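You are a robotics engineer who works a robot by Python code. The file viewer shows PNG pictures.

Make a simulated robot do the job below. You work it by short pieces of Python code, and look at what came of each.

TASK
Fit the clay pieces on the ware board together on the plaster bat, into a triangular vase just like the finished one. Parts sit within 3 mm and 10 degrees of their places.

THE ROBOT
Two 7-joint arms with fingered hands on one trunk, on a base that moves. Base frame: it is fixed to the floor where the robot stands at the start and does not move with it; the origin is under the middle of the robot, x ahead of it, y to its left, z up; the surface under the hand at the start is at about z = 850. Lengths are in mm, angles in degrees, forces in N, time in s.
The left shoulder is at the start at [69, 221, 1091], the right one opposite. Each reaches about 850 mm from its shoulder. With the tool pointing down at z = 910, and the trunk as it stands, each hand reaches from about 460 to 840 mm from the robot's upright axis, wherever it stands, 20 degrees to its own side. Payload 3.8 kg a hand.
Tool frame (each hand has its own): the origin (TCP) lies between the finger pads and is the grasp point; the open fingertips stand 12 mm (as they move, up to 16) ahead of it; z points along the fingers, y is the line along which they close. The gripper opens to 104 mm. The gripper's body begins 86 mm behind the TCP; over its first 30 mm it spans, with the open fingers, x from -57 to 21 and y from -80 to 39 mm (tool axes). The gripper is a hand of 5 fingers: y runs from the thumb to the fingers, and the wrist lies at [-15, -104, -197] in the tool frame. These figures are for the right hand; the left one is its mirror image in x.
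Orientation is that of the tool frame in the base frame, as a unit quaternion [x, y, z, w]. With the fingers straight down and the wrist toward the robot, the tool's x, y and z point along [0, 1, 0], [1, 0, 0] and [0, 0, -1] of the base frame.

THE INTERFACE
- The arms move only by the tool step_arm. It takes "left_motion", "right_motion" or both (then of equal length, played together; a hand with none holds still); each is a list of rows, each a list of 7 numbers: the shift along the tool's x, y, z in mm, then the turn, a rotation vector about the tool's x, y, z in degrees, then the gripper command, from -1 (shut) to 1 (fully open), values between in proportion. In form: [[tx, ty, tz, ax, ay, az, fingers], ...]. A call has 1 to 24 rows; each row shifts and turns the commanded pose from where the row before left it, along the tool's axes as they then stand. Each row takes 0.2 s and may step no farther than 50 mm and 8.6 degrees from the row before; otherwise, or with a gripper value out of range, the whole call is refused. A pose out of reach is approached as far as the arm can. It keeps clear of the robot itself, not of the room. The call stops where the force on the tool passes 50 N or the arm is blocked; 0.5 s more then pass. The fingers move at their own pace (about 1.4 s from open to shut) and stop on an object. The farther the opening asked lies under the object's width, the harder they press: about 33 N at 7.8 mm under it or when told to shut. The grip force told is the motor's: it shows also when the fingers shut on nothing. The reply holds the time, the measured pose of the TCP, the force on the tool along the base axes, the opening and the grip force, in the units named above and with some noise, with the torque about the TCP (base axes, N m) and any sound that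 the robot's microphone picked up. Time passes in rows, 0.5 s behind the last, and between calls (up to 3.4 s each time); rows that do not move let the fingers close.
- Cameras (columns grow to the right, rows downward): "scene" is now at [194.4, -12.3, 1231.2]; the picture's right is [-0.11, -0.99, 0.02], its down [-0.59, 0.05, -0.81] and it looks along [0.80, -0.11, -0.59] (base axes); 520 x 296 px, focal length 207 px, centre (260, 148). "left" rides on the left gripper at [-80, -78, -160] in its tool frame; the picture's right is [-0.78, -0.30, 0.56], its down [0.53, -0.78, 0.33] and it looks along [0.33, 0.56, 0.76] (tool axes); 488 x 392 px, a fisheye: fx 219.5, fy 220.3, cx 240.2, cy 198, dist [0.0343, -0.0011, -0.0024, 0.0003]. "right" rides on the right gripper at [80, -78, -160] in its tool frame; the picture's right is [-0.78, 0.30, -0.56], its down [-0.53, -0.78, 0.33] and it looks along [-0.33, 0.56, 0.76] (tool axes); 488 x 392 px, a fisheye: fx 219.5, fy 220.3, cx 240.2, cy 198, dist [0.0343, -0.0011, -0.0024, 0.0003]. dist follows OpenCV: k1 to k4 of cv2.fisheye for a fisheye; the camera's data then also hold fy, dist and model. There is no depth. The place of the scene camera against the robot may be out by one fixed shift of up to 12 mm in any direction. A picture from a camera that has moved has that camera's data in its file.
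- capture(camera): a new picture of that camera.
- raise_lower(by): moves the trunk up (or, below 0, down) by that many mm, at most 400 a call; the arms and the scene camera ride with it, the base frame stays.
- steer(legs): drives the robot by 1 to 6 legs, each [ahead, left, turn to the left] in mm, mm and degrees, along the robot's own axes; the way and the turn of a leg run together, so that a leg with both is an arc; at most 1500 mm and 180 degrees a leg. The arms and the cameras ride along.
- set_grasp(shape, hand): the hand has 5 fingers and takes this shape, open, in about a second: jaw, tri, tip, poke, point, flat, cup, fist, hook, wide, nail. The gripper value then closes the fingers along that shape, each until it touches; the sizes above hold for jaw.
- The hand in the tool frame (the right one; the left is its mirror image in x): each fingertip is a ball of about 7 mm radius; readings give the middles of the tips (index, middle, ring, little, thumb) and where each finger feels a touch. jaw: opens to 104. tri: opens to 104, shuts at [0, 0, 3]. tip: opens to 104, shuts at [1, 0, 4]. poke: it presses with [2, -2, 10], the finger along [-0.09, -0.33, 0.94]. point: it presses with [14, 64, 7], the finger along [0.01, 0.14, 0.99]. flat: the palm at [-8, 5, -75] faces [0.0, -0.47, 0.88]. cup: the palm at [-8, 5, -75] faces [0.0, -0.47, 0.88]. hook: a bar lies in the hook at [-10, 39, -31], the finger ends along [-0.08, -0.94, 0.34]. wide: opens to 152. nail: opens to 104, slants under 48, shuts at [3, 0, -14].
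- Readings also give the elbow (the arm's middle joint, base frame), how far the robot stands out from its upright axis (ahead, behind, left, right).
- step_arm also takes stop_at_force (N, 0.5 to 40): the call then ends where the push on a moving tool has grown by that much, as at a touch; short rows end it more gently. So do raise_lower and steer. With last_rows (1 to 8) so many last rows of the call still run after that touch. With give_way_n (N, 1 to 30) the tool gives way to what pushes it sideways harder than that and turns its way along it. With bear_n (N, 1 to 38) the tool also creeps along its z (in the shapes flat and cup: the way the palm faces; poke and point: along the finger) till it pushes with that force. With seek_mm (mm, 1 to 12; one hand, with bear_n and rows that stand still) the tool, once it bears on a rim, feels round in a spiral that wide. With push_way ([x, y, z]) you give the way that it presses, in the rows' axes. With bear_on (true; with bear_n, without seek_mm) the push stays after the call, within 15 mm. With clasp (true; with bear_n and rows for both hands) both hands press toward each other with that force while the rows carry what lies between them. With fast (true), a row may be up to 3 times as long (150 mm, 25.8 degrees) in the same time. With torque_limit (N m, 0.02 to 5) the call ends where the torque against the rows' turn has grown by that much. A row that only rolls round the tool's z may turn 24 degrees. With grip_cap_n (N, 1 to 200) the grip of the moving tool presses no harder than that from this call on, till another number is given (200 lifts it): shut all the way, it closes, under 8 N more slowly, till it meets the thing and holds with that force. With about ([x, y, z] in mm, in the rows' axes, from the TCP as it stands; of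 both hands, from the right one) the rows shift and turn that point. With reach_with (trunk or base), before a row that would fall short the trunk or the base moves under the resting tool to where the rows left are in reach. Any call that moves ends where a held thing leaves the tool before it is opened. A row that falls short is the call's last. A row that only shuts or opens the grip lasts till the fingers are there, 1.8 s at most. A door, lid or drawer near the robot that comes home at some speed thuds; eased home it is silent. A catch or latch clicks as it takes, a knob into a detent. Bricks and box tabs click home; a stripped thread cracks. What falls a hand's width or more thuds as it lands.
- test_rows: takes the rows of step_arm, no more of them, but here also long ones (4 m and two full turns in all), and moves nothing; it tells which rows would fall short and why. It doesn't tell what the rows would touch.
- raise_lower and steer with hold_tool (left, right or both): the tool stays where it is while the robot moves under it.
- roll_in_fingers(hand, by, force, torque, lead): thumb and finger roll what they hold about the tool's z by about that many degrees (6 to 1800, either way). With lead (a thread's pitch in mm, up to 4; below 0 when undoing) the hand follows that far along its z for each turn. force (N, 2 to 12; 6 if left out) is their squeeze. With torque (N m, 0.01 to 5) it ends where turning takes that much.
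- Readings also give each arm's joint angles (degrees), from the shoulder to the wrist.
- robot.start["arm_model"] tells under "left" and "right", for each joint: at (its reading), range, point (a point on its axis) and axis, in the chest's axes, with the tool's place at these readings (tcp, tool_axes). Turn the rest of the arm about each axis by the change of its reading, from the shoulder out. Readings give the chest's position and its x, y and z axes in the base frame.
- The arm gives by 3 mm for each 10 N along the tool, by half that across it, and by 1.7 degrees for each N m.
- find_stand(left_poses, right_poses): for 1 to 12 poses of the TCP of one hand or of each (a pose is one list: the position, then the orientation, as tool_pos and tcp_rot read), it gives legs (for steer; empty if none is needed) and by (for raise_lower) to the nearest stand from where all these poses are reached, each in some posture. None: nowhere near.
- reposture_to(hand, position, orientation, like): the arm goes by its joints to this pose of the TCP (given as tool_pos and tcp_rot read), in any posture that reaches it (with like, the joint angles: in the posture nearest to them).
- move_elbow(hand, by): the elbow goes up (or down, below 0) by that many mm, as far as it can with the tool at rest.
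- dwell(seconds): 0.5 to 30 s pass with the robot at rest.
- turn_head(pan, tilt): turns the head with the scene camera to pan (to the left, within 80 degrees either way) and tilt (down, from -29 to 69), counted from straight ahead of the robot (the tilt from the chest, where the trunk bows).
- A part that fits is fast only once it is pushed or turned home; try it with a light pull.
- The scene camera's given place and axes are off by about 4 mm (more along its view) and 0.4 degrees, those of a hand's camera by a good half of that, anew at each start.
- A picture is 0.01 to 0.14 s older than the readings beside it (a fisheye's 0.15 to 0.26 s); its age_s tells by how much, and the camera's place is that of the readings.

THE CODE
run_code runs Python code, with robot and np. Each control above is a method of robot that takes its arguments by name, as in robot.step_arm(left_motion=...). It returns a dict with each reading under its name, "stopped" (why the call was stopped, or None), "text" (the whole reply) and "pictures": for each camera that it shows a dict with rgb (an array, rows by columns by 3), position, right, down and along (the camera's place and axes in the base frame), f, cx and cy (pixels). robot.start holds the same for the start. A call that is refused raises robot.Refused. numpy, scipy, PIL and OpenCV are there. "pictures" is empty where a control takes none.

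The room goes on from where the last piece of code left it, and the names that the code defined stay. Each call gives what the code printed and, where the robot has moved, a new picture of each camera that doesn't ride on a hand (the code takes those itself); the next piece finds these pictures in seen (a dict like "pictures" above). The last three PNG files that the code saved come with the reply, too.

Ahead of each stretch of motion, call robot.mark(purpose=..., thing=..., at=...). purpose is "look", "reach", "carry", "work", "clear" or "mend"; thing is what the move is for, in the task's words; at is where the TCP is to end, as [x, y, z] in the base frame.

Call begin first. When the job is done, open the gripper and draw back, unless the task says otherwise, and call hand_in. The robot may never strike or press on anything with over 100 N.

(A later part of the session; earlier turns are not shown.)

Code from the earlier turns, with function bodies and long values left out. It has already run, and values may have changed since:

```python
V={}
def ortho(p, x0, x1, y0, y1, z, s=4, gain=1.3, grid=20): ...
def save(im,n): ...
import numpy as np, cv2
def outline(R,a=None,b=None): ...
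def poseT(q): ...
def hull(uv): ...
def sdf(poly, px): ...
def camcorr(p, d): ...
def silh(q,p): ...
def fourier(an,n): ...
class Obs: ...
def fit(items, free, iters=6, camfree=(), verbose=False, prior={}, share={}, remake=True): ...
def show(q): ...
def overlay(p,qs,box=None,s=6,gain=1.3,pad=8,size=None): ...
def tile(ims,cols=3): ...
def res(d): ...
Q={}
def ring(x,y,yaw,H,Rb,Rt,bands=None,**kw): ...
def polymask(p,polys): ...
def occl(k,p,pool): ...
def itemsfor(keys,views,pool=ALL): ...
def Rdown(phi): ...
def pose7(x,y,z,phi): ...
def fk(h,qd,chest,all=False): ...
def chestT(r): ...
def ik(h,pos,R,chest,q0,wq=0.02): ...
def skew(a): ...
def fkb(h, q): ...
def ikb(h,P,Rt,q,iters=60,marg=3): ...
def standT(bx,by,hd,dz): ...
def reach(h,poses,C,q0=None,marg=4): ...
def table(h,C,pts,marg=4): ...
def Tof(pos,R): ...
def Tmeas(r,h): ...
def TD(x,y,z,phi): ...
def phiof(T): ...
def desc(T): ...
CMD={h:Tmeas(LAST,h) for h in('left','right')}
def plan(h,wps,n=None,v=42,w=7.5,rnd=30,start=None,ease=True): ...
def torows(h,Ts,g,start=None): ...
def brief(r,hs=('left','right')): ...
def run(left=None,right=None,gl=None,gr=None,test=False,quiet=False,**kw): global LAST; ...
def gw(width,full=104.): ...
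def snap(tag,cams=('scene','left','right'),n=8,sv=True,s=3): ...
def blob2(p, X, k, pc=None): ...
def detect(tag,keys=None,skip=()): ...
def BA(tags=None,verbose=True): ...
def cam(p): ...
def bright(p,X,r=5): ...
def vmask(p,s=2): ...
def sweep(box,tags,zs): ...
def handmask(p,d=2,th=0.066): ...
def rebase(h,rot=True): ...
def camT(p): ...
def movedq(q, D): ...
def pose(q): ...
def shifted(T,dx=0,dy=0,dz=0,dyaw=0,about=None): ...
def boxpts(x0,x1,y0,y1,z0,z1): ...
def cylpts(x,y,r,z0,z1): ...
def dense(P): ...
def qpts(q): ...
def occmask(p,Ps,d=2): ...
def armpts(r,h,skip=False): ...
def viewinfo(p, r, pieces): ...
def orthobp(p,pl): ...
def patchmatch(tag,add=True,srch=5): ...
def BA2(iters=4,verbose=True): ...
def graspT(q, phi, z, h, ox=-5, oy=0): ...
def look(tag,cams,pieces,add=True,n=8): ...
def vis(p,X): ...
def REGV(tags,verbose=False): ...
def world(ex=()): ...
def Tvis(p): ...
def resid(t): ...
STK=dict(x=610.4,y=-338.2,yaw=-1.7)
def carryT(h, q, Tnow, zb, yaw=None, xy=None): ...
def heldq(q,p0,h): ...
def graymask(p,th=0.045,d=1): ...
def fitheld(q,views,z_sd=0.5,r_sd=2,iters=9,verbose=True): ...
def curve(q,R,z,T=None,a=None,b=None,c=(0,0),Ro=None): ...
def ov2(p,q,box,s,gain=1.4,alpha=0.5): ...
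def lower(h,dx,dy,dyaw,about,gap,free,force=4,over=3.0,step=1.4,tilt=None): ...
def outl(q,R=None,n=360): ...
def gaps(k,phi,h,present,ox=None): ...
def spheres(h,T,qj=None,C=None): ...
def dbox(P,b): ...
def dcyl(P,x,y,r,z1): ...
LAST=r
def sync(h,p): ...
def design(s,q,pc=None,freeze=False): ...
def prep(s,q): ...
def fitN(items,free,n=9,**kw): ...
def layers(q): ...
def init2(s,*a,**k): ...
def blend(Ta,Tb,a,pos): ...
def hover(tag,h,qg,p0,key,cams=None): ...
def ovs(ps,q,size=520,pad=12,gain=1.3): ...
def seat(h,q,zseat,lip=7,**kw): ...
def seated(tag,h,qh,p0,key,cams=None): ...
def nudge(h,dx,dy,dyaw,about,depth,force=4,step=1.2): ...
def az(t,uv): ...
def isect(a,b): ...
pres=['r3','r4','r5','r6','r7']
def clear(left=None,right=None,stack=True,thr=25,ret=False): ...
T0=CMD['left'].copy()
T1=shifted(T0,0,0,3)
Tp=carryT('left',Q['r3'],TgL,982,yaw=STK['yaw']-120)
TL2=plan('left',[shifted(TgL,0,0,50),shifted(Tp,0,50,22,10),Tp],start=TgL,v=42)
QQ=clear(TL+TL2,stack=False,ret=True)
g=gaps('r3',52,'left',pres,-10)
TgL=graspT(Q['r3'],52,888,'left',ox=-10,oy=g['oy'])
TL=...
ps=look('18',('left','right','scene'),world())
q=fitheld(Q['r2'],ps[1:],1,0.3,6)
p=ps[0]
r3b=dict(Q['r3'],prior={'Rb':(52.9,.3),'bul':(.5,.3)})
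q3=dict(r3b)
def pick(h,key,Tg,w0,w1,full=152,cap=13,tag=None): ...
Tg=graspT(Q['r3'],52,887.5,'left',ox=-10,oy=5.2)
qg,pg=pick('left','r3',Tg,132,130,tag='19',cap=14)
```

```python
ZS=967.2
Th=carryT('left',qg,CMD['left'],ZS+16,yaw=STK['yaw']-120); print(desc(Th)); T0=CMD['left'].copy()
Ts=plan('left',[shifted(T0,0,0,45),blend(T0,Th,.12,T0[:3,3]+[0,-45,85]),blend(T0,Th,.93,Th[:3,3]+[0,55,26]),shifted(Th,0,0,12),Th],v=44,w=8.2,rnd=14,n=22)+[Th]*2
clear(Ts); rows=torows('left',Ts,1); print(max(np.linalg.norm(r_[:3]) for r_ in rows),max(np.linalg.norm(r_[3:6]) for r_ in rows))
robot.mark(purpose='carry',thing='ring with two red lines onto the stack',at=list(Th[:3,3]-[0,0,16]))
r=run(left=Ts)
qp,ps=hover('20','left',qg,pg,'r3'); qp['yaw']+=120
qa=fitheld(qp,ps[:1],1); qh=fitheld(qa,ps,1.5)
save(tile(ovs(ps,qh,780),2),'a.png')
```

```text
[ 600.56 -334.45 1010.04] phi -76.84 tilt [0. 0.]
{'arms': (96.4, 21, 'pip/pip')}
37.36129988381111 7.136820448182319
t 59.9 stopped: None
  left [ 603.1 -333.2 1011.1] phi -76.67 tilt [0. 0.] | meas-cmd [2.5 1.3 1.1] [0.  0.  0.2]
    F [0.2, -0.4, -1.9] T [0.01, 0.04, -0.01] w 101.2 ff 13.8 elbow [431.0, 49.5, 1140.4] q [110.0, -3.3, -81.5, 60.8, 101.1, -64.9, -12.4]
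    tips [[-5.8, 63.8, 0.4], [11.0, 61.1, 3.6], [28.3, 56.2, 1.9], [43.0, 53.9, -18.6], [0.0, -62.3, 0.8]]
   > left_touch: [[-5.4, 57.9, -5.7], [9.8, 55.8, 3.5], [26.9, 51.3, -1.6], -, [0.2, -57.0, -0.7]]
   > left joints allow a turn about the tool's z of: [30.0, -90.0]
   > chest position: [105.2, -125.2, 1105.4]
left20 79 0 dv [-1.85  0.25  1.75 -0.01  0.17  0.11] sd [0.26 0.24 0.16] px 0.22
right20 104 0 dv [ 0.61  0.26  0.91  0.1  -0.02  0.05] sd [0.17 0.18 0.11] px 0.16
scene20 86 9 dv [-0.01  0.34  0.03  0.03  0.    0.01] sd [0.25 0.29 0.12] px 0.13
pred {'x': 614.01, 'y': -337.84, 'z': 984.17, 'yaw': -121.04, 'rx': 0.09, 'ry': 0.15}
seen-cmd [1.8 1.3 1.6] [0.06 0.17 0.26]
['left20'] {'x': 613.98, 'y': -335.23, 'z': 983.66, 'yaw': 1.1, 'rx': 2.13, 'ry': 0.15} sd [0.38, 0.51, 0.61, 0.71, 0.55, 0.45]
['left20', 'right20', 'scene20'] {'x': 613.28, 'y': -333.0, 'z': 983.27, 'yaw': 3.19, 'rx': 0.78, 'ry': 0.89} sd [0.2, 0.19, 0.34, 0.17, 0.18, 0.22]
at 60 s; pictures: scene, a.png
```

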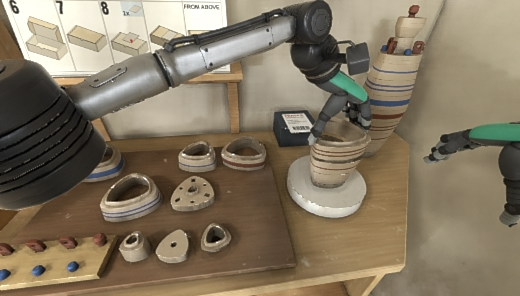

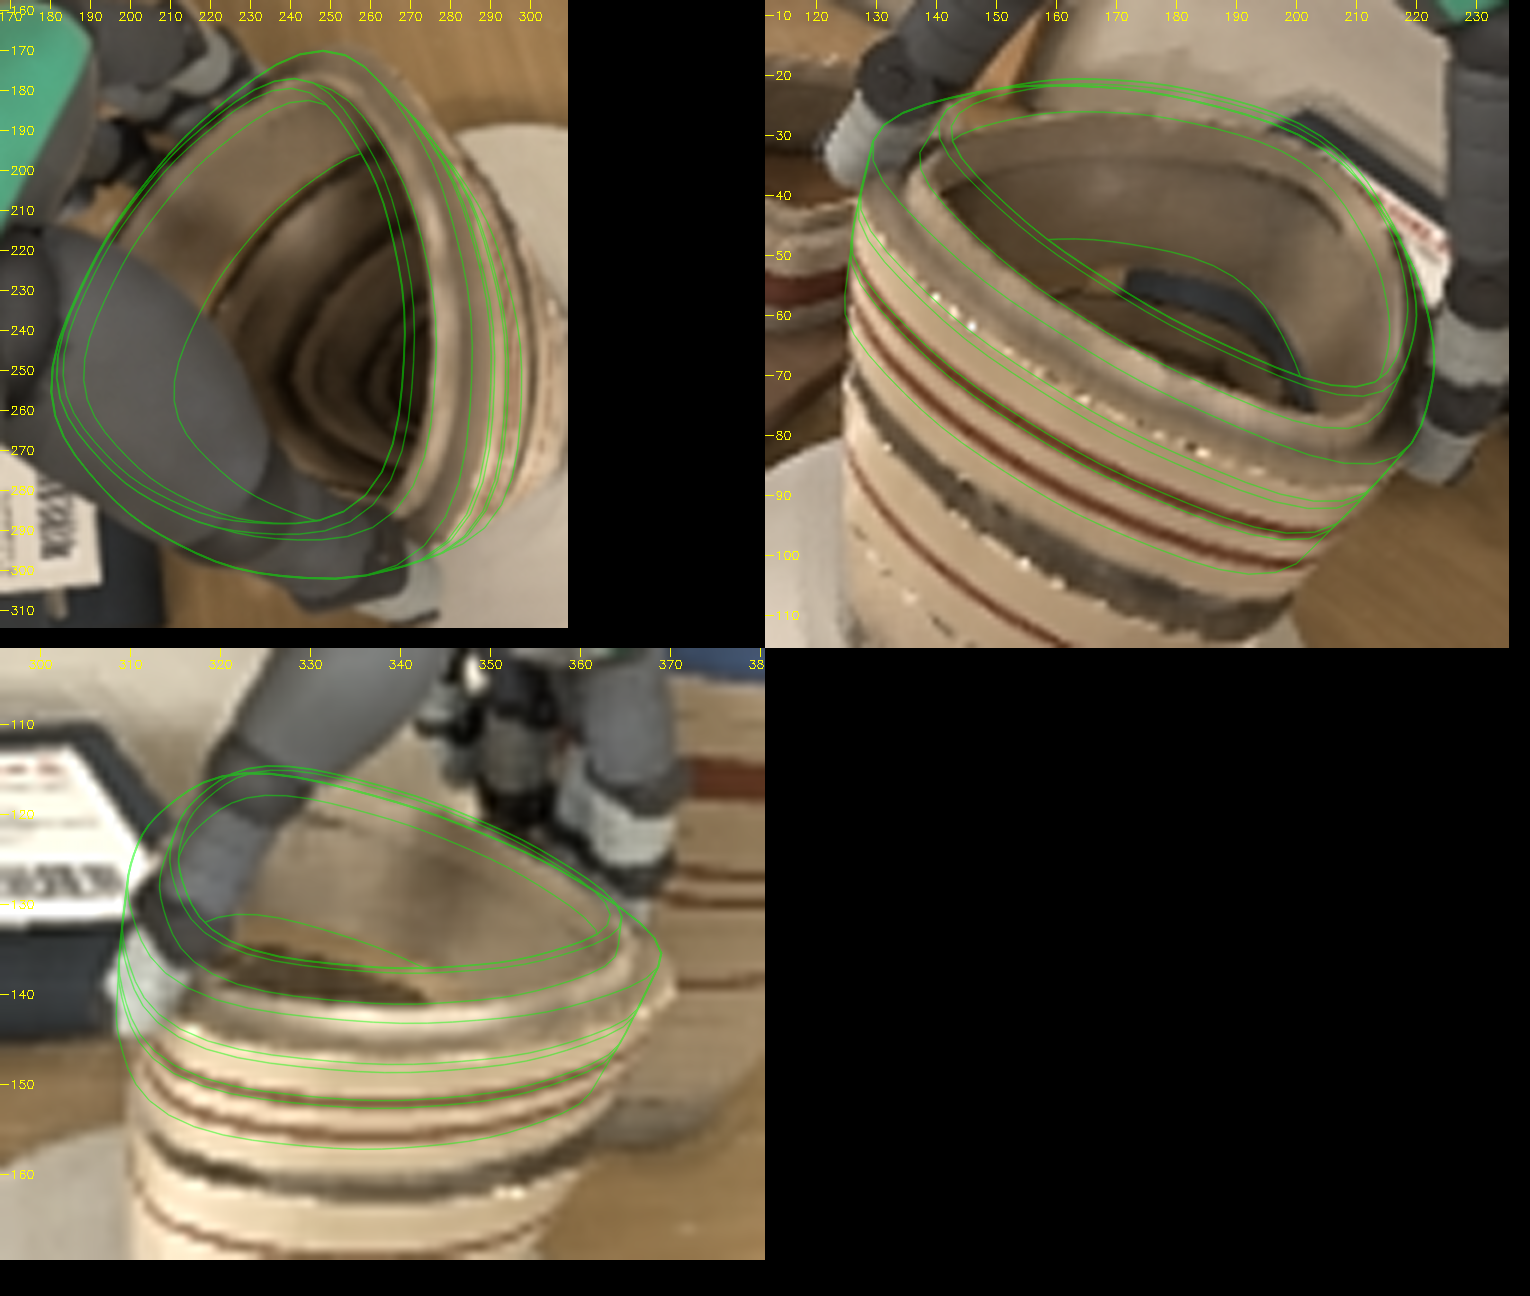

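```python
def search(q,views,dzs=(0,-2,-4,-6,-8),dys=(0,),verbose=True):
    best=None
    for dz in dzs:
      for dy in dys:
        q2=fitheld(dict(q,z=q['z']+dz,y=q['y']+dy),views,3,3,iters=3,verbose=False); c=0
        for p in views:
            o=Obs(p,q2)
            if len(o.px)>60: o.prep(q2); c+=np.log(np.mean(np.minimum(np.linalg.norm(o.r,axis=1),30)))
        if verbose: print(dz,pose(q2),round(c,3))
        if best is None or c<best[0]: best=(c,q2)
    return fitheld(best[1],views,2,3,iters=6)
qh=search(qp,ps,dzs=(-5,-7,-9))
save(tile(ovs(ps,qh,780),2),'a.png')
```

```text
-5 {'x': 614.49, 'y': -337.05, 'z': 978.53, 'yaw': -2.0, 'rx': 0.33, 'ry': 0.15} 7.704
-7 {'x': 613.42, 'y': -336.68, 'z': 978.33, 'yaw': -0.87, 'rx': 0.16, 'ry': -0.77} 7.446
-9 {'x': 614.25, 'y': -337.64, 'z': 974.31, 'yaw': 0.01, 'rx': -1.33, 'ry': 0.52} 7.28
['left20', 'right20', 'scene20'] {'x': 614.06, 'y': -336.57, 'z': 977.02, 'yaw': 0.78, 'rx': -2.0, 'ry': -1.95} sd [0.15, 0.16, 0.25, 0.15, 0.15, 0.15]
at 60 s; pictures: a.png
```

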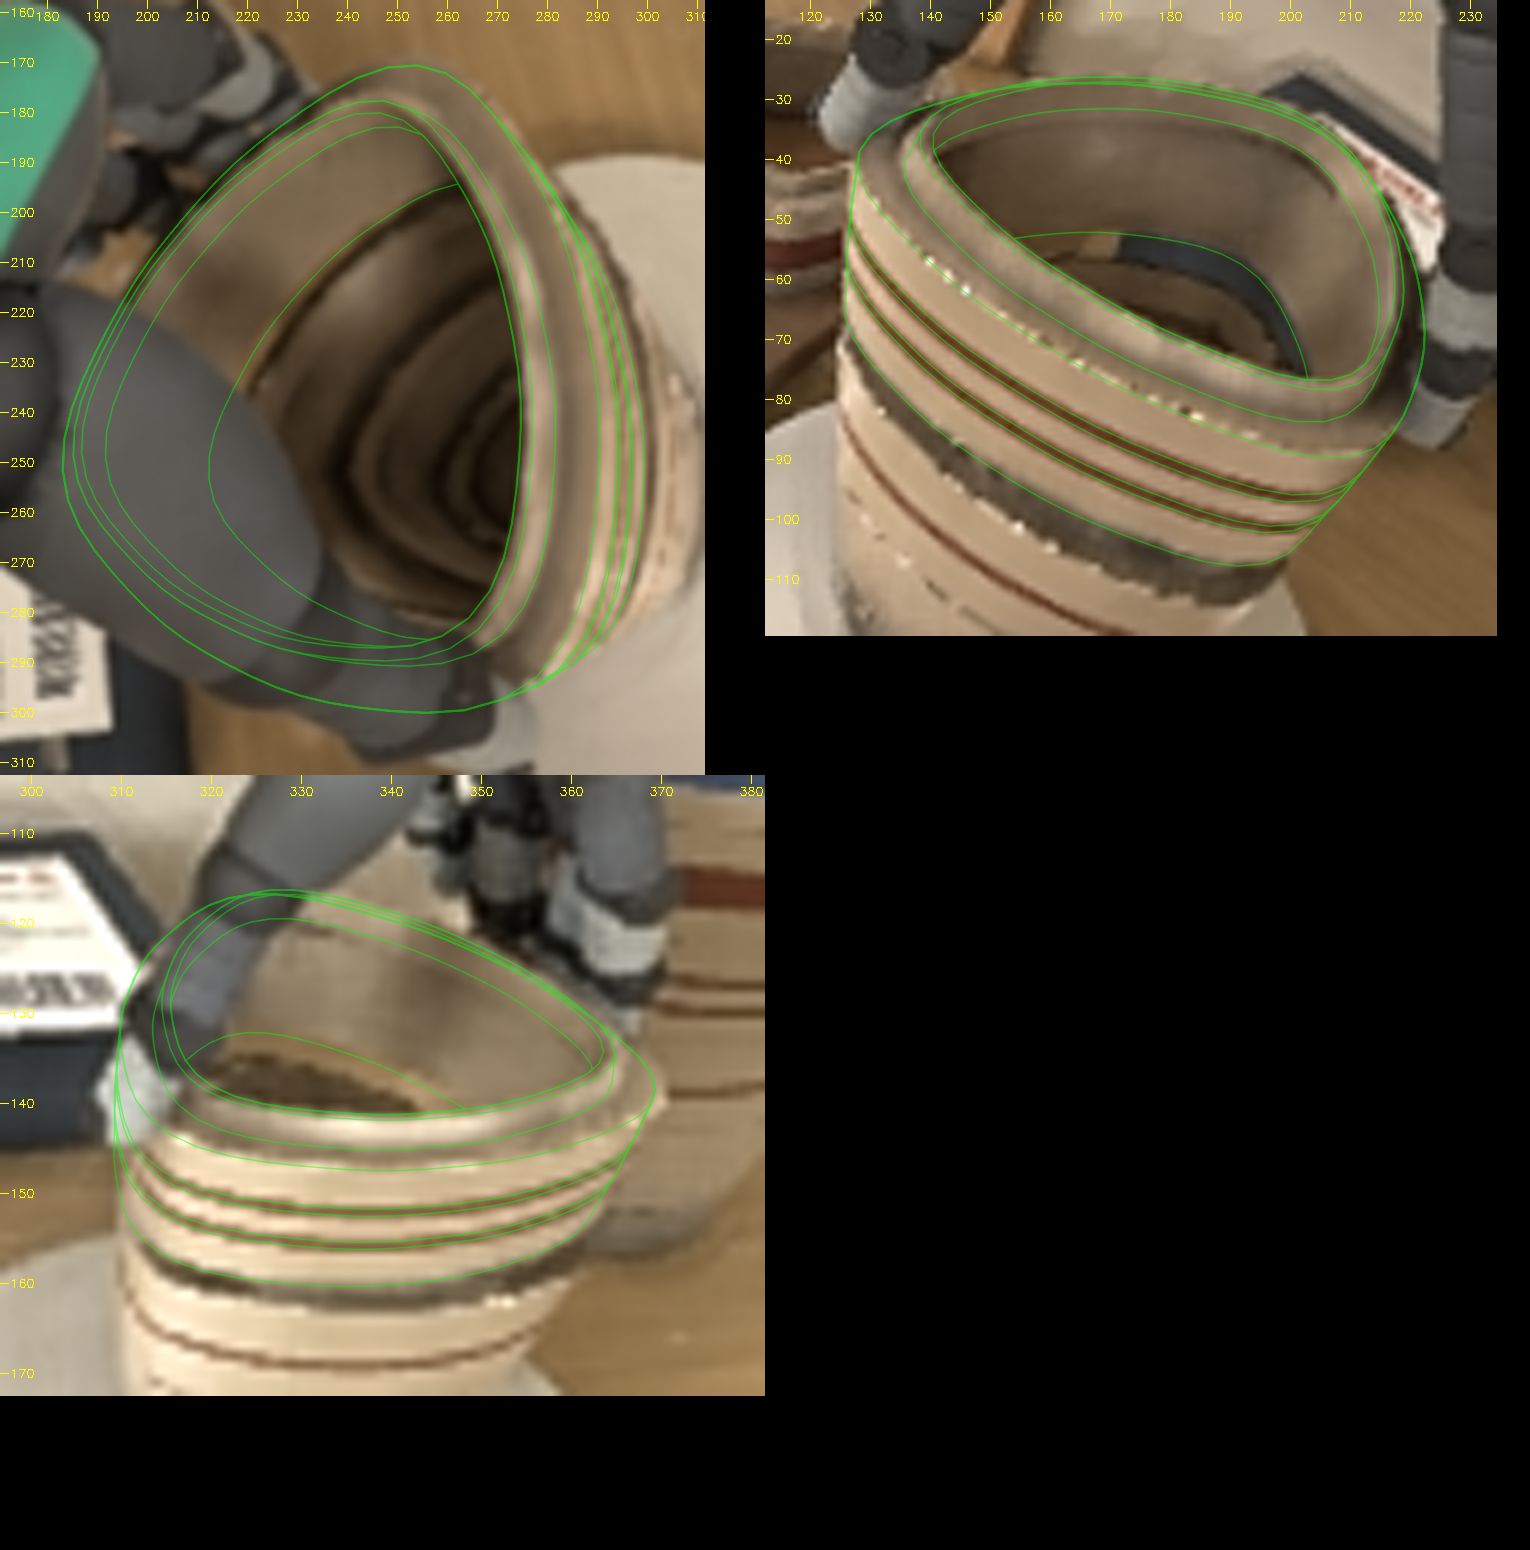

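```python
qh=fitheld(qh,ps,3,4,iters=12)
for v in ps: fitheld(qh,[v],0.3,0.3,iters=6)
q2=dict(qh,prior={'Rb':(53,.3)}); fit([(q2,[(v,) for v in ps])],[['x','y','z','yaw','rx','ry','Rt','Rb','bs','zb','bul']],iters=9); print(show(q2))
save(tile(ovs(ps,q2,780),2),'a.png')
```

```text
['left20', 'right20', 'scene20'] {'x': 613.27, 'y': -337.15, 'z': 978.47, 'yaw': -0.2, 'rx': -2.73, 'ry': -2.66} sd [0.13, 0.14, 0.2, 0.12, 0.13, 0.14]
['left20'] {'x': 612.94, 'y': -337.04, 'z': 978.46, 'yaw': -0.82, 'rx': -2.49, 'ry': -2.43} sd [0.2, 0.24, 0.28, 0.27, 0.24, 0.22]
['right20'] {'x': 613.67, 'y': -337.31, 'z': 978.52, 'yaw': 0.51, 'rx': -2.6, 'ry': -2.93} sd [0.28, 0.19, 0.29, 0.22, 0.17, 0.14]
['scene20'] {'x': 612.94, 'y': -337.17, 'z': 978.47, 'yaw': 0.21, 'rx': -2.49, 'ry': -2.61} sd [0.41, 0.37, 0.38, 0.28, 0.21, 0.21]
{'x': 611.8, 'y': -337.4, 'z': 978.3, 'yaw': -0.4, 'H': 35.2, 'Rb': 52.8, 'Rt': 56.9, 'hl': 7.0, 'Rl': 50.5, 'Ri': 45.5, 'Rib': 46.3, 'tp': 1.2, 'zb': 17.1, 'Rm': 44.4, 'zm': 7.0, 'bw': 0.9, 'bs': 1.2, 'dl': 7.8, 'di': 11.1, 'db': 7.1, 'dm': 8.9, 'bul': -0.0, 'rx': -2.9, 'ry': -1.0}
at 60 s; pictures: a.png
```

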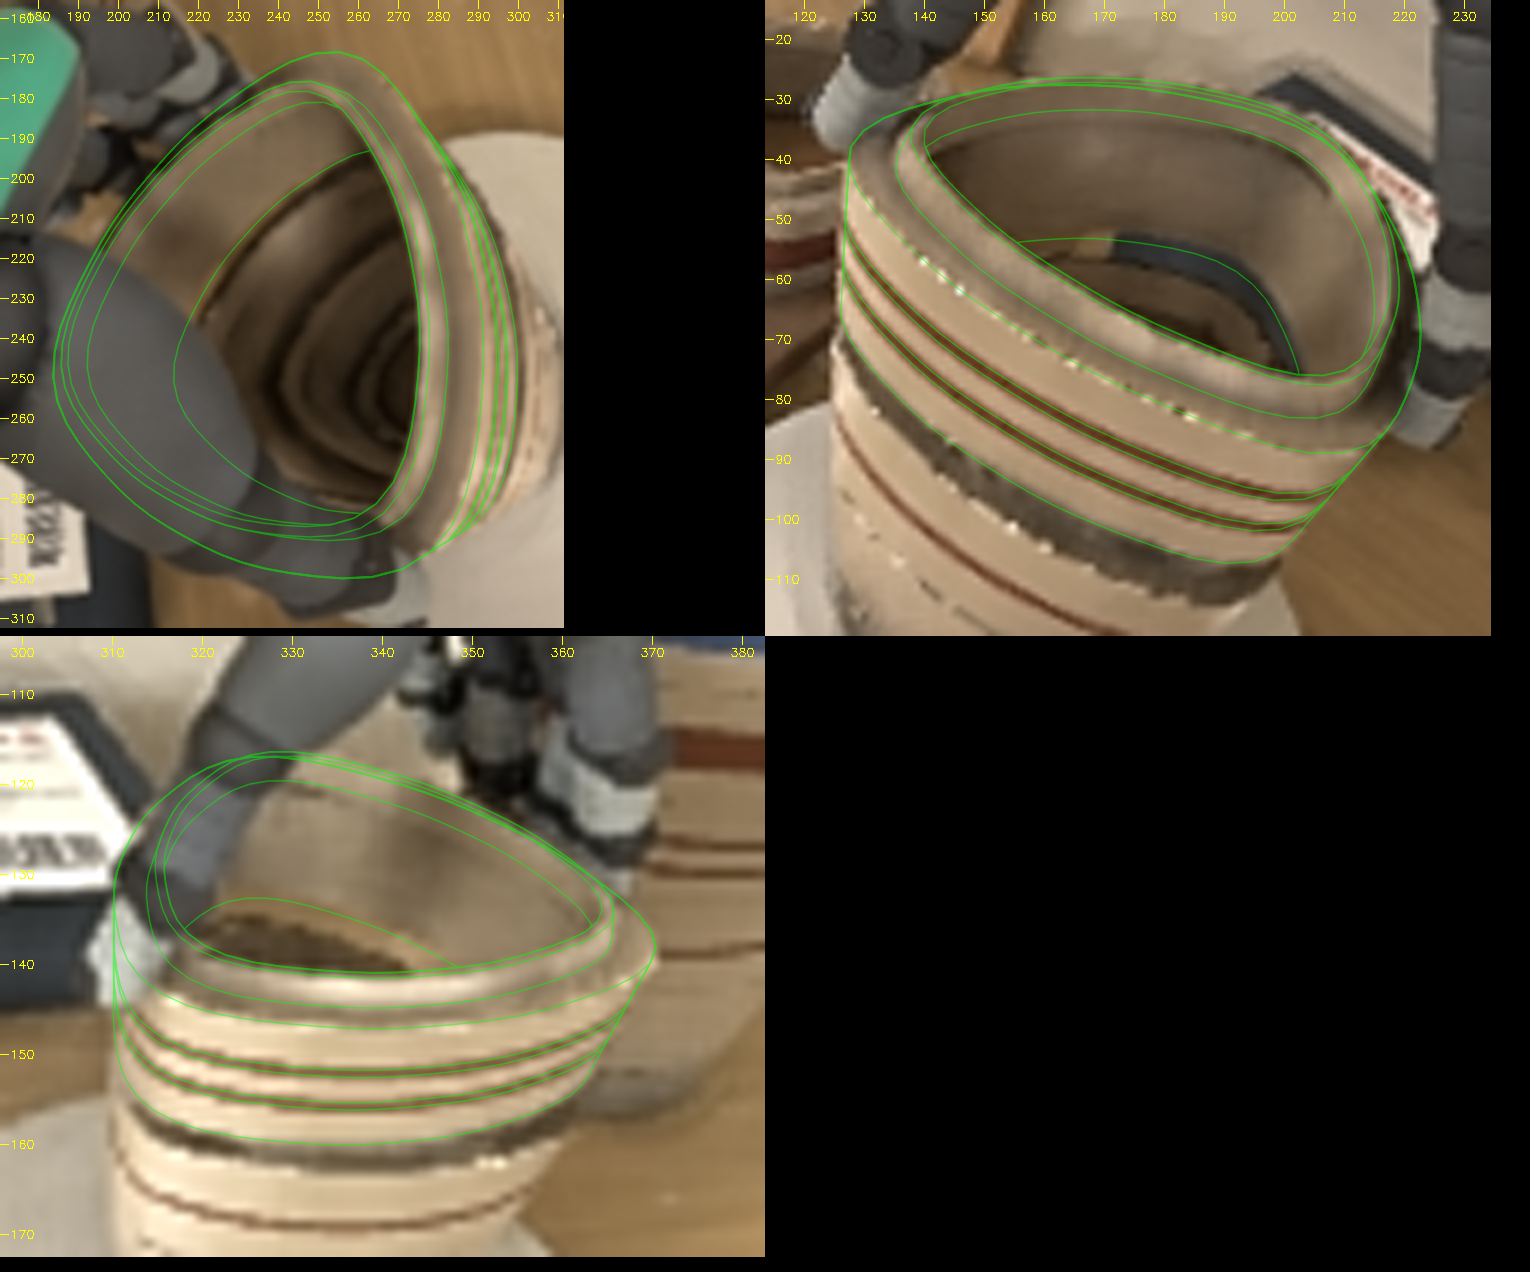

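```python
qh=dict(q2,x=612.3,y=-337.3,z=978.3,yaw=-0.4,rx=-2.8,ry=-1.5,zb=17.5,bul=0.2)
r=seat('left',qh,ZS,force=6,over=4.5,step=1.3)
qs=seated('21','left',qh,V['left20'],'r3')
```

```text
t 62.8 stopped: stopped in row 12 (left hand): the force on the tool changed by as much as was asked; the commanded pose now lies on the row's line, as far along as the tool got
  left [ 601.  -337.6 1001.1] phi -78.08 tilt [2.83 1.56] | meas-cmd [-1.5 -1.4  4.8] [ 0.   0.1 -0.1]
    F [0.0, 0.1, 0.1] T [0.09, 0.03, 0.05] w 100.9 ff 14.1 elbow [427.7, 32.3, 1148.6] q [112.1, -6.7, -84.9, 55.1, 106.5, -66.6, -16.3]
    tips [[-5.8, 63.8, 0.4], [11.0, 61.1, 3.6], [28.3, 56.2, 1.9], [43.7, 55.5, -18.3], [-0.6, -62.1, 1.6]]
   > left_touch: [[-6.0, 58.0, -6.0], [9.7, 55.7, 3.8], [26.5, 52.7, -1.7], -, [0.2, -57.1, 0.3]]
   > left joints allow a turn about the tool's z of: [20.0, -90.0]
   > chest position: [106.2, -125.6, 1102.4]
   > stopped in row 12 (left hand): the force on the tool changed by as much as was asked; the commanded pose now lies on the row's line, as far along as the tool got
stop in row 12 commanded down 15.3
went down (reading) 10.0 of 11.099999999999909
left21 77 0 dv [-1.51  1.47  0.72 -0.07  0.02  0.2 ] sd [0.25 0.23 0.15] px 0.26
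right21 98 0 dv [0.17 0.45 0.58 0.13 0.03 0.06] sd [0.19 0.19 0.12] px 0.15
scene21 82 9 dv [ 0.16  0.22  0.15  0.02 -0.02  0.02] sd [0.26 0.29 0.12] px 0.13
pred {'x': 610.46, 'y': -338.74, 'z': 967.45, 'yaw': -1.9, 'rx': -0.07, 'ry': 0.15}
seen-cmd [-0.9  0.2  1.1] [ 0.03  0.26 -0.14]
['left21', 'right21', 'scene21'] {'x': 610.3, 'y': -339.11, 'z': 967.38, 'yaw': -1.63, 'rx': -0.04, 'ry': 0.72} sd [0.14, 0.13, 0.19, 0.11, 0.12, 0.14]
at 63 s; pictures: scene, a.png
```

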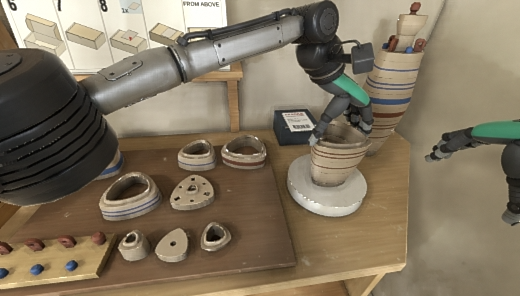

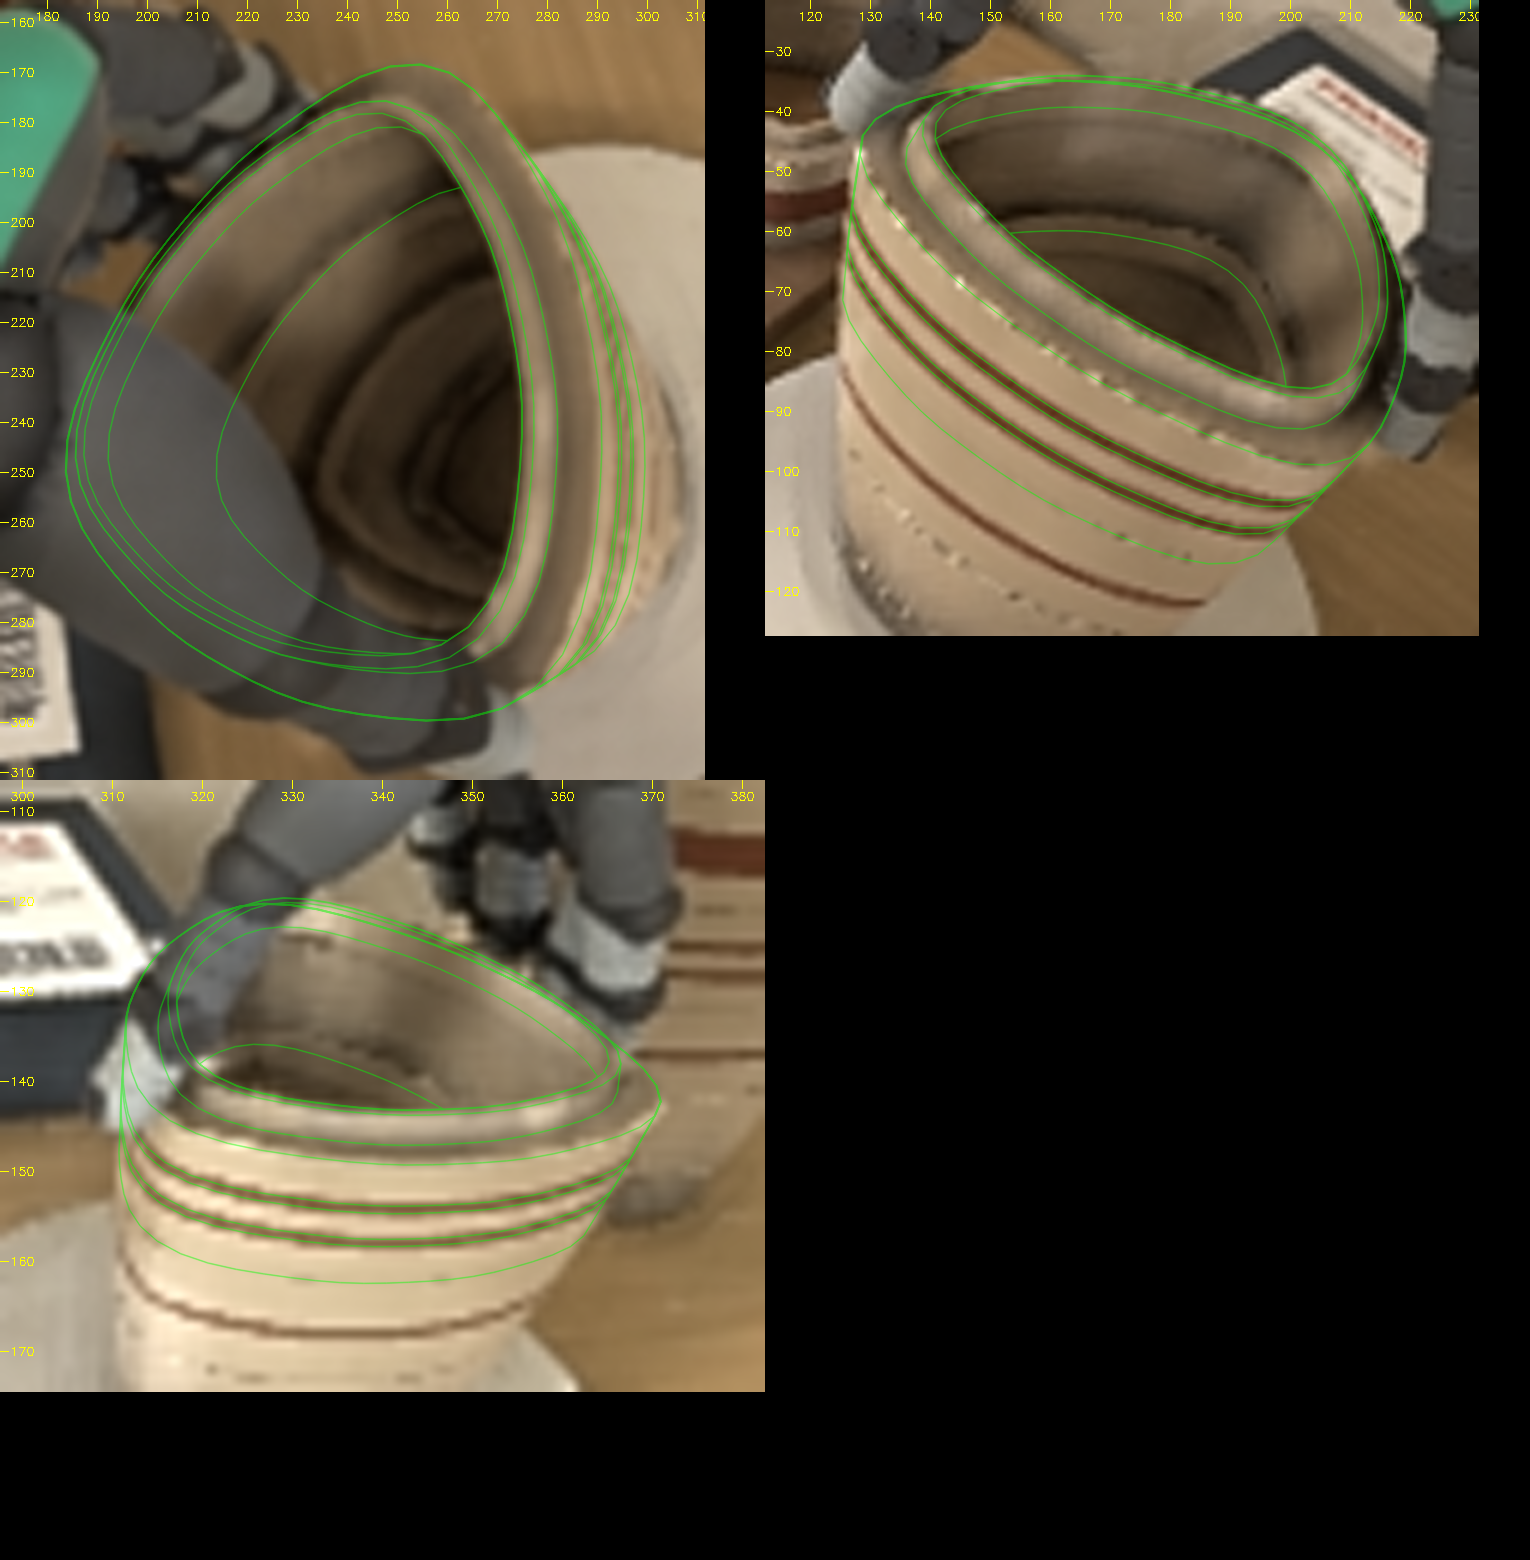

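```python
Q['r3']=dict(qs,x=610.9,y=-338.9,z=967.3,rx=0,ry=0,yaw=-1.6,prior={}); STK.update(x=611.2,y=-338.8,yaw=-1.6,top=1009.6); ZS=1002.5
g=gaps('r4',-27,'left',['r4','r7'],-2); print(g)
TgL=graspT(Q['r4'],-27,887,'left',ox=-2,oy=g['oy']); T0=CMD['left'].copy(); T1=shifted(T0,0,0,3)
TL=[T0,T0,T1]+plan('left',[shifted(T0,0,0,36),TD(632,-262,1042,-62),shifted(TgL,-48,-6,75,-6),shifted(TgL,-8,0,40),shifted(TgL,0,0,30)],start=T1,v=36,w=8,rnd=18)+[shifted(TgL,0,0,30)]
clear(TL); print(len(TL))
for T in TL[2:]: print(desc(T))
```

```text
{'ox': -2, 'oy': np.float64(-5.1), 'w': np.float64(119.6), 'thumb': 99, 'fing': [99, 99, 99]}
{'left-ledge': (17.0, 12, 'knuckle'), 'left-stack': (-8.0, 0, 'tip'), 'arms': (94.3, 2, 'pip/pip')}
16
[ 601.86 -336.04 1003.89] phi -77.97 tilt [2.8 1.5]
[ 601.86 -336.04 1013.11] phi -77.97 tilt [2.8 1.5]
[ 603.51 -331.99 1031.39] phi -77.09 tilt [2.64 1.44]
[ 613.71 -306.92 1038.9 ] phi -71.68 tilt [1.65 1.  ]
[ 626.1  -276.55 1040.84] phi -65.12 tilt [0.52 0.36]
[ 638.8  -249.53 1032.23] phi -58.48 tilt [0. 0.]
[ 651.8  -225.65 1013.72] phi -51.75 tilt [0. 0.]
[ 664.79 -201.78  995.15] phi -45.02 tilt [0. 0.]
[ 677.79 -177.92  976.59] phi -38.29 tilt [0. 0.]
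[ 694.03 -159.7   957.19] phi -32.41 tilt [0. 0.]
[ 717.82 -154.74  935.79] phi -28.57 tilt [0. 0.]
[ 731.88 -153.18  922.13] phi -27.00 tilt [0. 0.]
[ 736.   -153.17  917.  ] phi -27.00 tilt [0. 0.]
[ 736.   -153.17  917.  ] phi -27.00 tilt [0. 0.]
at 63 s; pictures: none, as the robot has not moved
```

```python
clear(TL[4:])
robot.mark(purpose='reach',thing='ring with the wide red band',at=list(TgL[:3,3]))
r=run(left=TL,gl=[gw(122,152),gw(130,152)]+[gw(134,152)]*(len(TL)-2))
ps=look('22',('left','right','scene'),world())
q=fitheld(Q['r3'],ps[1:],1,0.3,6)
p=ps[0]; sync('left',p)
Q['r4']['zb']=17.6; q4=dict(Q['r4'],prior={}); fit([(q4,[(p,)])],[['x','y','yaw']],iters=6); print(pose(q4),pose(Q['r4']))
save(tile(ovs(ps[1:],q,700)+ovs([p],q4,700,30),2),'a.png')
```

```text
{'left-ledge': (17.0, 8, 'knuckle'), 'left-stack': (10.3, 0, 'tip'), 'arms': (102.3, 0, 'pip/pip')}
t 67.4 stopped: None
  left [ 736.3 -153.8  916.4] phi -26.91 tilt [-0.08  0.35] | meas-cmd [ 0.3 -0.6 -0.6] [-0.1  0.4  0.1]
    F [-0.9, 0.1, 0.3] T [-0.01, -0.02, 0.0] w 133.3 ff 0.0 elbow [432.2, 149.9, 1134.8] q [111.4, 16.4, -101.1, 70.6, 82.7, -52.8, 33.1]
    tips [[-6.7, 73.0, -7.0], [10.7, 73.9, -5.5], [28.6, 73.7, -9.6], [42.5, 69.8, -29.3], [-0.5, -75.6, -7.1]]
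   > left joints allow a turn about the tool's z of: [60.0, -80.0]
   > chest position: [106.3, -125.0, 1100.7]
left22 32 0 dv [-0.96  0.72  0.05 -0.03  0.08  0.01] sd [0.23 0.19 0.1 ] px 0.39
right22 107 0 dv [ 0.59 -0.04  0.35  0.07  0.01  0.04] sd [0.17 0.17 0.1 ] px 0.17
scene22 97 9 dv [-0.06 -0.06 -0.01 -0.01  0.    0.01] sd [0.25 0.27 0.11] px 0.17
['right22', 'scene22'] {'x': 610.6, 'y': -339.01, 'z': 967.68, 'yaw': -1.06, 'rx': -0.0, 'ry': 0.44} sd [0.17, 0.16, 0.24, 0.15, 0.15, 0.13]
seen-cmd [ 0.3 -0.1  0.5] [-0.28  0.41  0.2 ]
{'x': 732.59, 'y': -149.05, 'z': 862.05, 'yaw': -15.69, 'rx': 0.0, 'ry': 0.0} {'x': 732.36, 'y': -149.07, 'z': 862.05, 'yaw': -15.47, 'rx': 0.0, 'ry': 0.0}
at 67 s; pictures: scene, a.png
```

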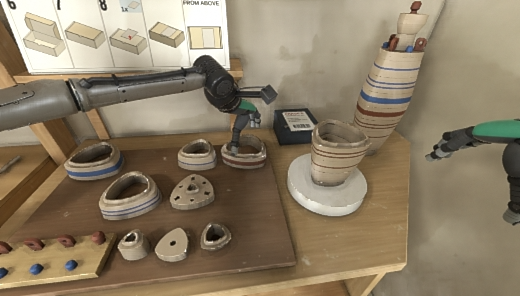

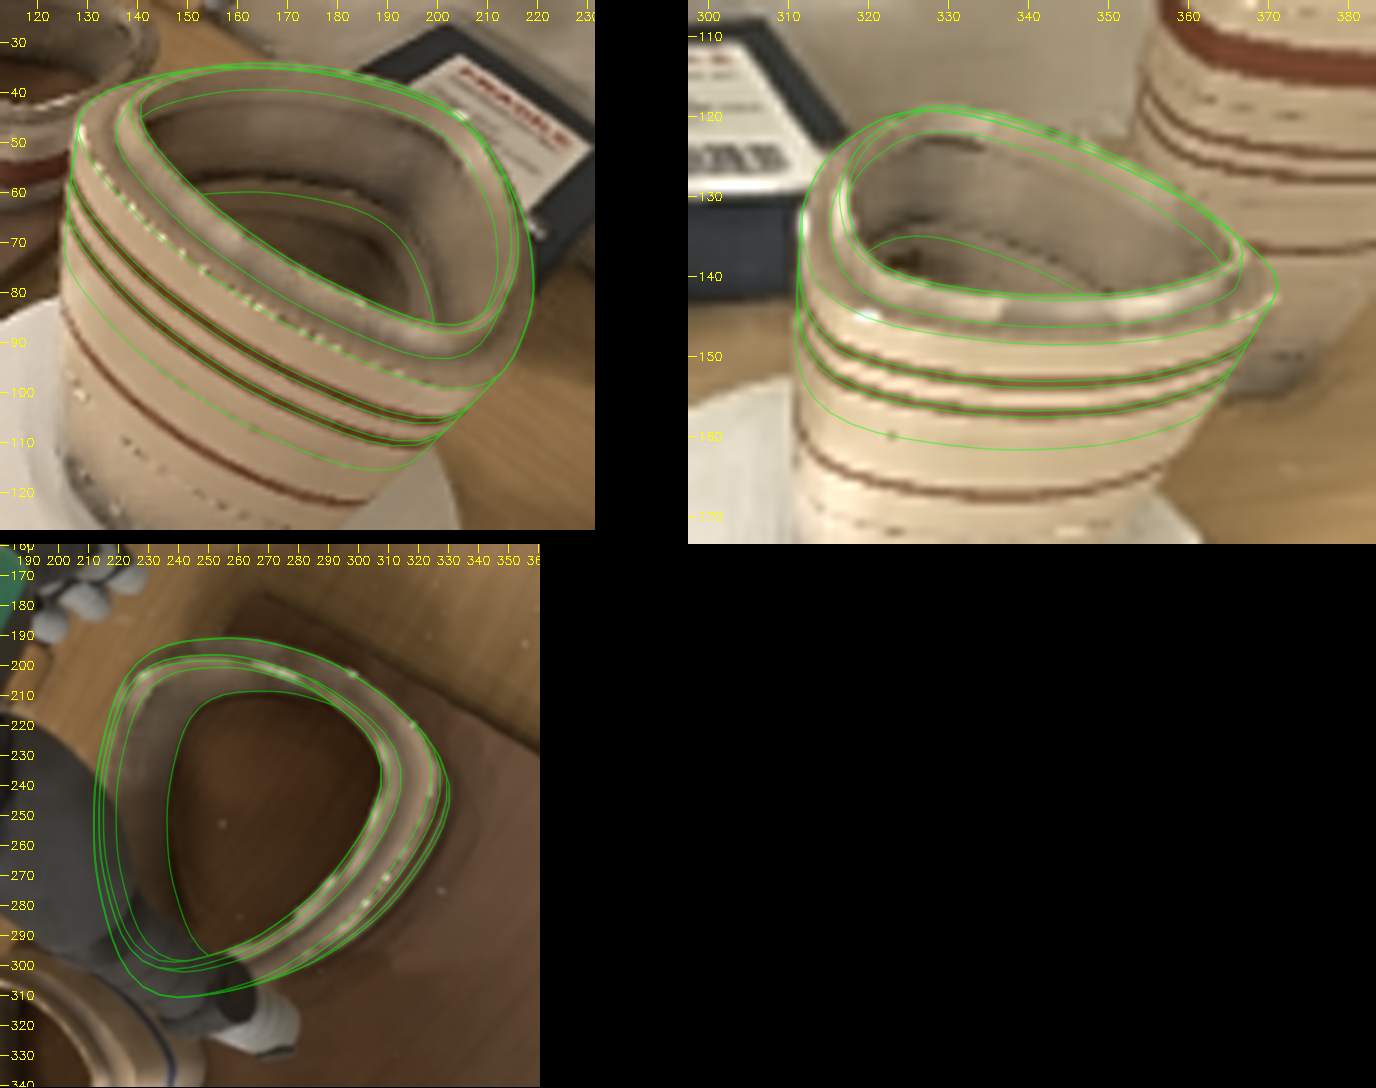

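```python
STK.update(x=611.0,y=-339.0,yaw=-1.4); ZS=1002.8; Q['r4']=q4
Tg=graspT(Q['r4'],-27,884.5,'left',ox=-2,oy=-4.6)
qg,pg=pick('left','r4',Tg,135,133,tag='23',cap=18)
```

```text
t 70.3 stopped: None
  left [ 735.6 -153.1  884.7] phi -27.07 tilt [-0.34  0.33] | meas-cmd [-0.2 -0.2  0.2] [-0.3  0.3 -0.1]
    F [-1.1, 0.9, 3.4] T [-0.03, -0.02, -0.07] w 113.6 ff 17.9 elbow [432.0, 150.8, 1125.0] q [109.3, 16.2, -103.8, 70.9, 80.8, -49.1, 34.9]
    tips [[-5.7, 63.6, 0.0], [12.2, 65.3, 1.8], [27.9, 60.2, 0.3], [42.9, 57.5, -18.9], [-1.0, -62.7, -0.4]]
   > left_touch: [[-5.8, 55.9, -12.7], [11.3, 60.0, 1.2], [25.0, 55.4, -4.4], -, [-0.9, -57.1, -12.4]]
   > left joints allow a turn about the tool's z of: [60.0, -80.0]
   > chest position: [105.9, -125.3, 1101.3]
left23 31 0 dv [-0.34  0.08  0.36 -0.14  0.02  0.03] sd [0.2  0.2  0.13] px 0.48
{'x': 733.67, 'y': -149.51, 'z': 862.05, 'yaw': -14.16, 'rx': 0.0, 'ry': 0.0}
seen-cmd [-0.8  0.   1. ] [-0.29  0.24  0.06]
at 70 s; pictures: scene, a.png
```

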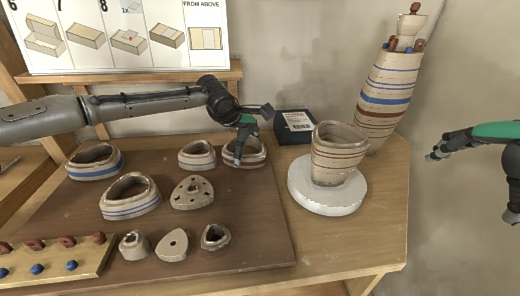

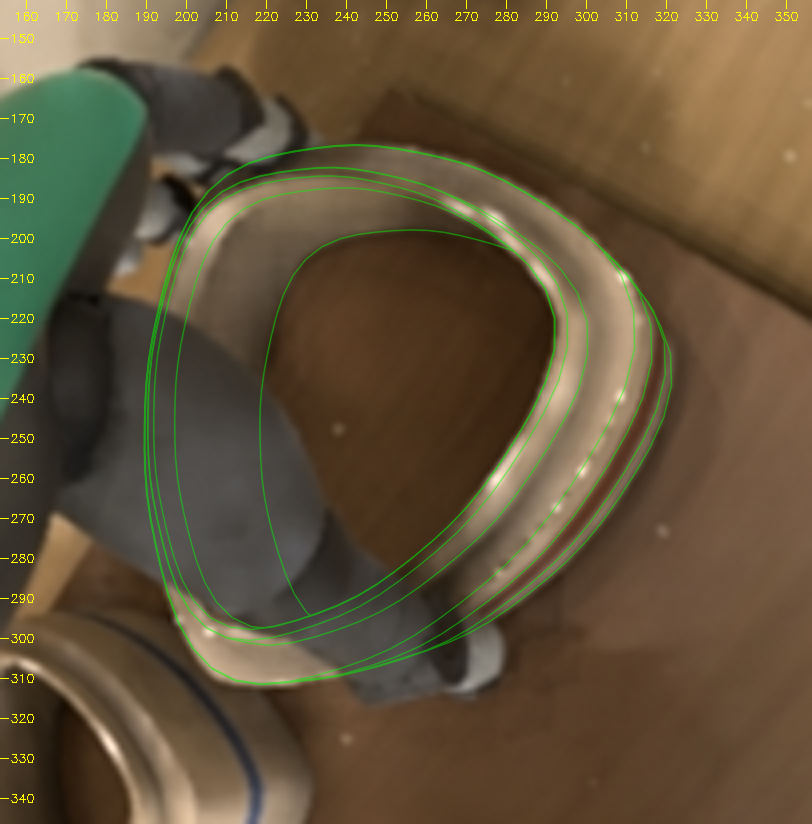

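```python
Th=carryT('left',qg,CMD['left'],ZS+22); print(desc(Th)); T0=CMD['left'].copy()
Ts=plan('left',[shifted(T0,0,0,22),shifted(T0,-50,-3,62),blend(T0,Th,.5,T0[:3,3]+[-98,-28,168]),shifted(Th,3,40,20),shifted(Th,0,0,10),Th],v=33,rnd=16)+[Th]*2
clear(Ts)
print([round(float(dcyl(T[None,:3,3]-[0,0,22],611,-339,130,STK['top'])[0])) for T in Ts])
robot.mark(purpose='carry',thing='ring with the wide red band onto the stack',at=list(Th[:3,3]-[0,0,20]))
r=run(left=Ts)
qp,ps=hover('24','left',qg,pg,'r4')
qh=search(qp,ps,dzs=(0,-3,-6,-9)); qh=fitheld(qh,ps,3,4)
save(tile(ovs(ps,qh,780),2),'a.png')
```

```text
[ 613.25 -341.97 1047.93] phi -14.24 tilt [0. 0.]
{'arms': (87.2, 14, 'camera/camera')}
[94, 90, 78, 67, 57, 47, 38, 32, 25, 29, 33, 35, 29, 22, 16, 16, 16]
t 73.8 stopped: None
  left [ 612.5 -342.8 1046.9] phi -14.54 tilt [ 0.16 -0.02] | meas-cmd [-0.7 -0.8 -1. ] [ 0.2 -0.  -0.3]
    F [-0.3, -0.1, -1.4] T [0.02, -0.02, 0.0] w 113.3 ff 18.1 elbow [396.7, 4.3, 1208.7] q [125.5, -12.5, -93.0, 61.2, 82.0, -75.7, 62.5]
    tips [[-6.8, 61.5, 1.1], [10.9, 64.7, 1.2], [27.9, 59.8, 1.0], [42.9, 57.5, -18.9], [0.0, -63.2, -1.2]]
   > left_touch: [[-6.6, 56.4, -12.1], [12.0, 59.8, 1.6], [25.1, 55.0, -3.5], -, [0.1, -58.2, -12.9]]
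   > left joints allow a turn about the tool's z of: [80.0, -20.0]
   > chest position: [105.1, -124.4, 1104.0]
left24 102 6 dv [-1.36  0.18  0.06 -0.06  0.01  0.12] sd [0.21 0.21 0.13] px 0.22
right24 111 0 dv [ 0.42 -0.14  0.45  0.07  0.01  0.03] sd [0.16 0.16 0.11] px 0.13
scene24 104 9 dv [-0.29  0.03  0.05  0.    0.02 -0.  ] sd [0.25 0.27 0.11] px 0.14
pred {'x': 610.52, 'y': -338.91, 'z': 1023.37, 'yaw': -1.66, 'rx': 0.41, 'ry': -0.21}
seen-cmd [-0.8 -0.1 -1.2] [ 0.07 -0.05 -0.2 ]
0 {'x': 609.93, 'y': -337.46, 'z': 1023.15, 'yaw': -1.53, 'rx': 2.81, 'ry': -0.17} 7.158
-3 {'x': 609.71, 'y': -337.59, 'z': 1022.21, 'yaw': -0.83, 'rx': 2.57, 'ry': 0.36} 7.275
-6 {'x': 610.79, 'y': -339.22, 'z': 1017.9, 'yaw': -0.77, 'rx': -1.42, 'ry': -0.04} 7.968
-9 {'x': 610.68, 'y': -338.08, 'z': 1014.45, 'yaw': -2.13, 'rx': 1.15, 'ry': -1.6} 7.912
['left24', 'right24', 'scene24'] {'x': 609.81, 'y': -336.99, 'z': 1022.88, 'yaw': -1.47, 'rx': 3.28, 'ry': 0.17} sd [0.07, 0.1, 0.16, 0.08, 0.09, 0.1]
['left24', 'right24', 'scene24'] {'x': 609.7, 'y': -336.93, 'z': 1022.78, 'yaw': -1.37, 'rx': 3.33, 'ry': 0.32} sd [0.08, 0.1, 0.16, 0.08, 0.09, 0.1]
at 74 s; pictures: scene, a.png
```

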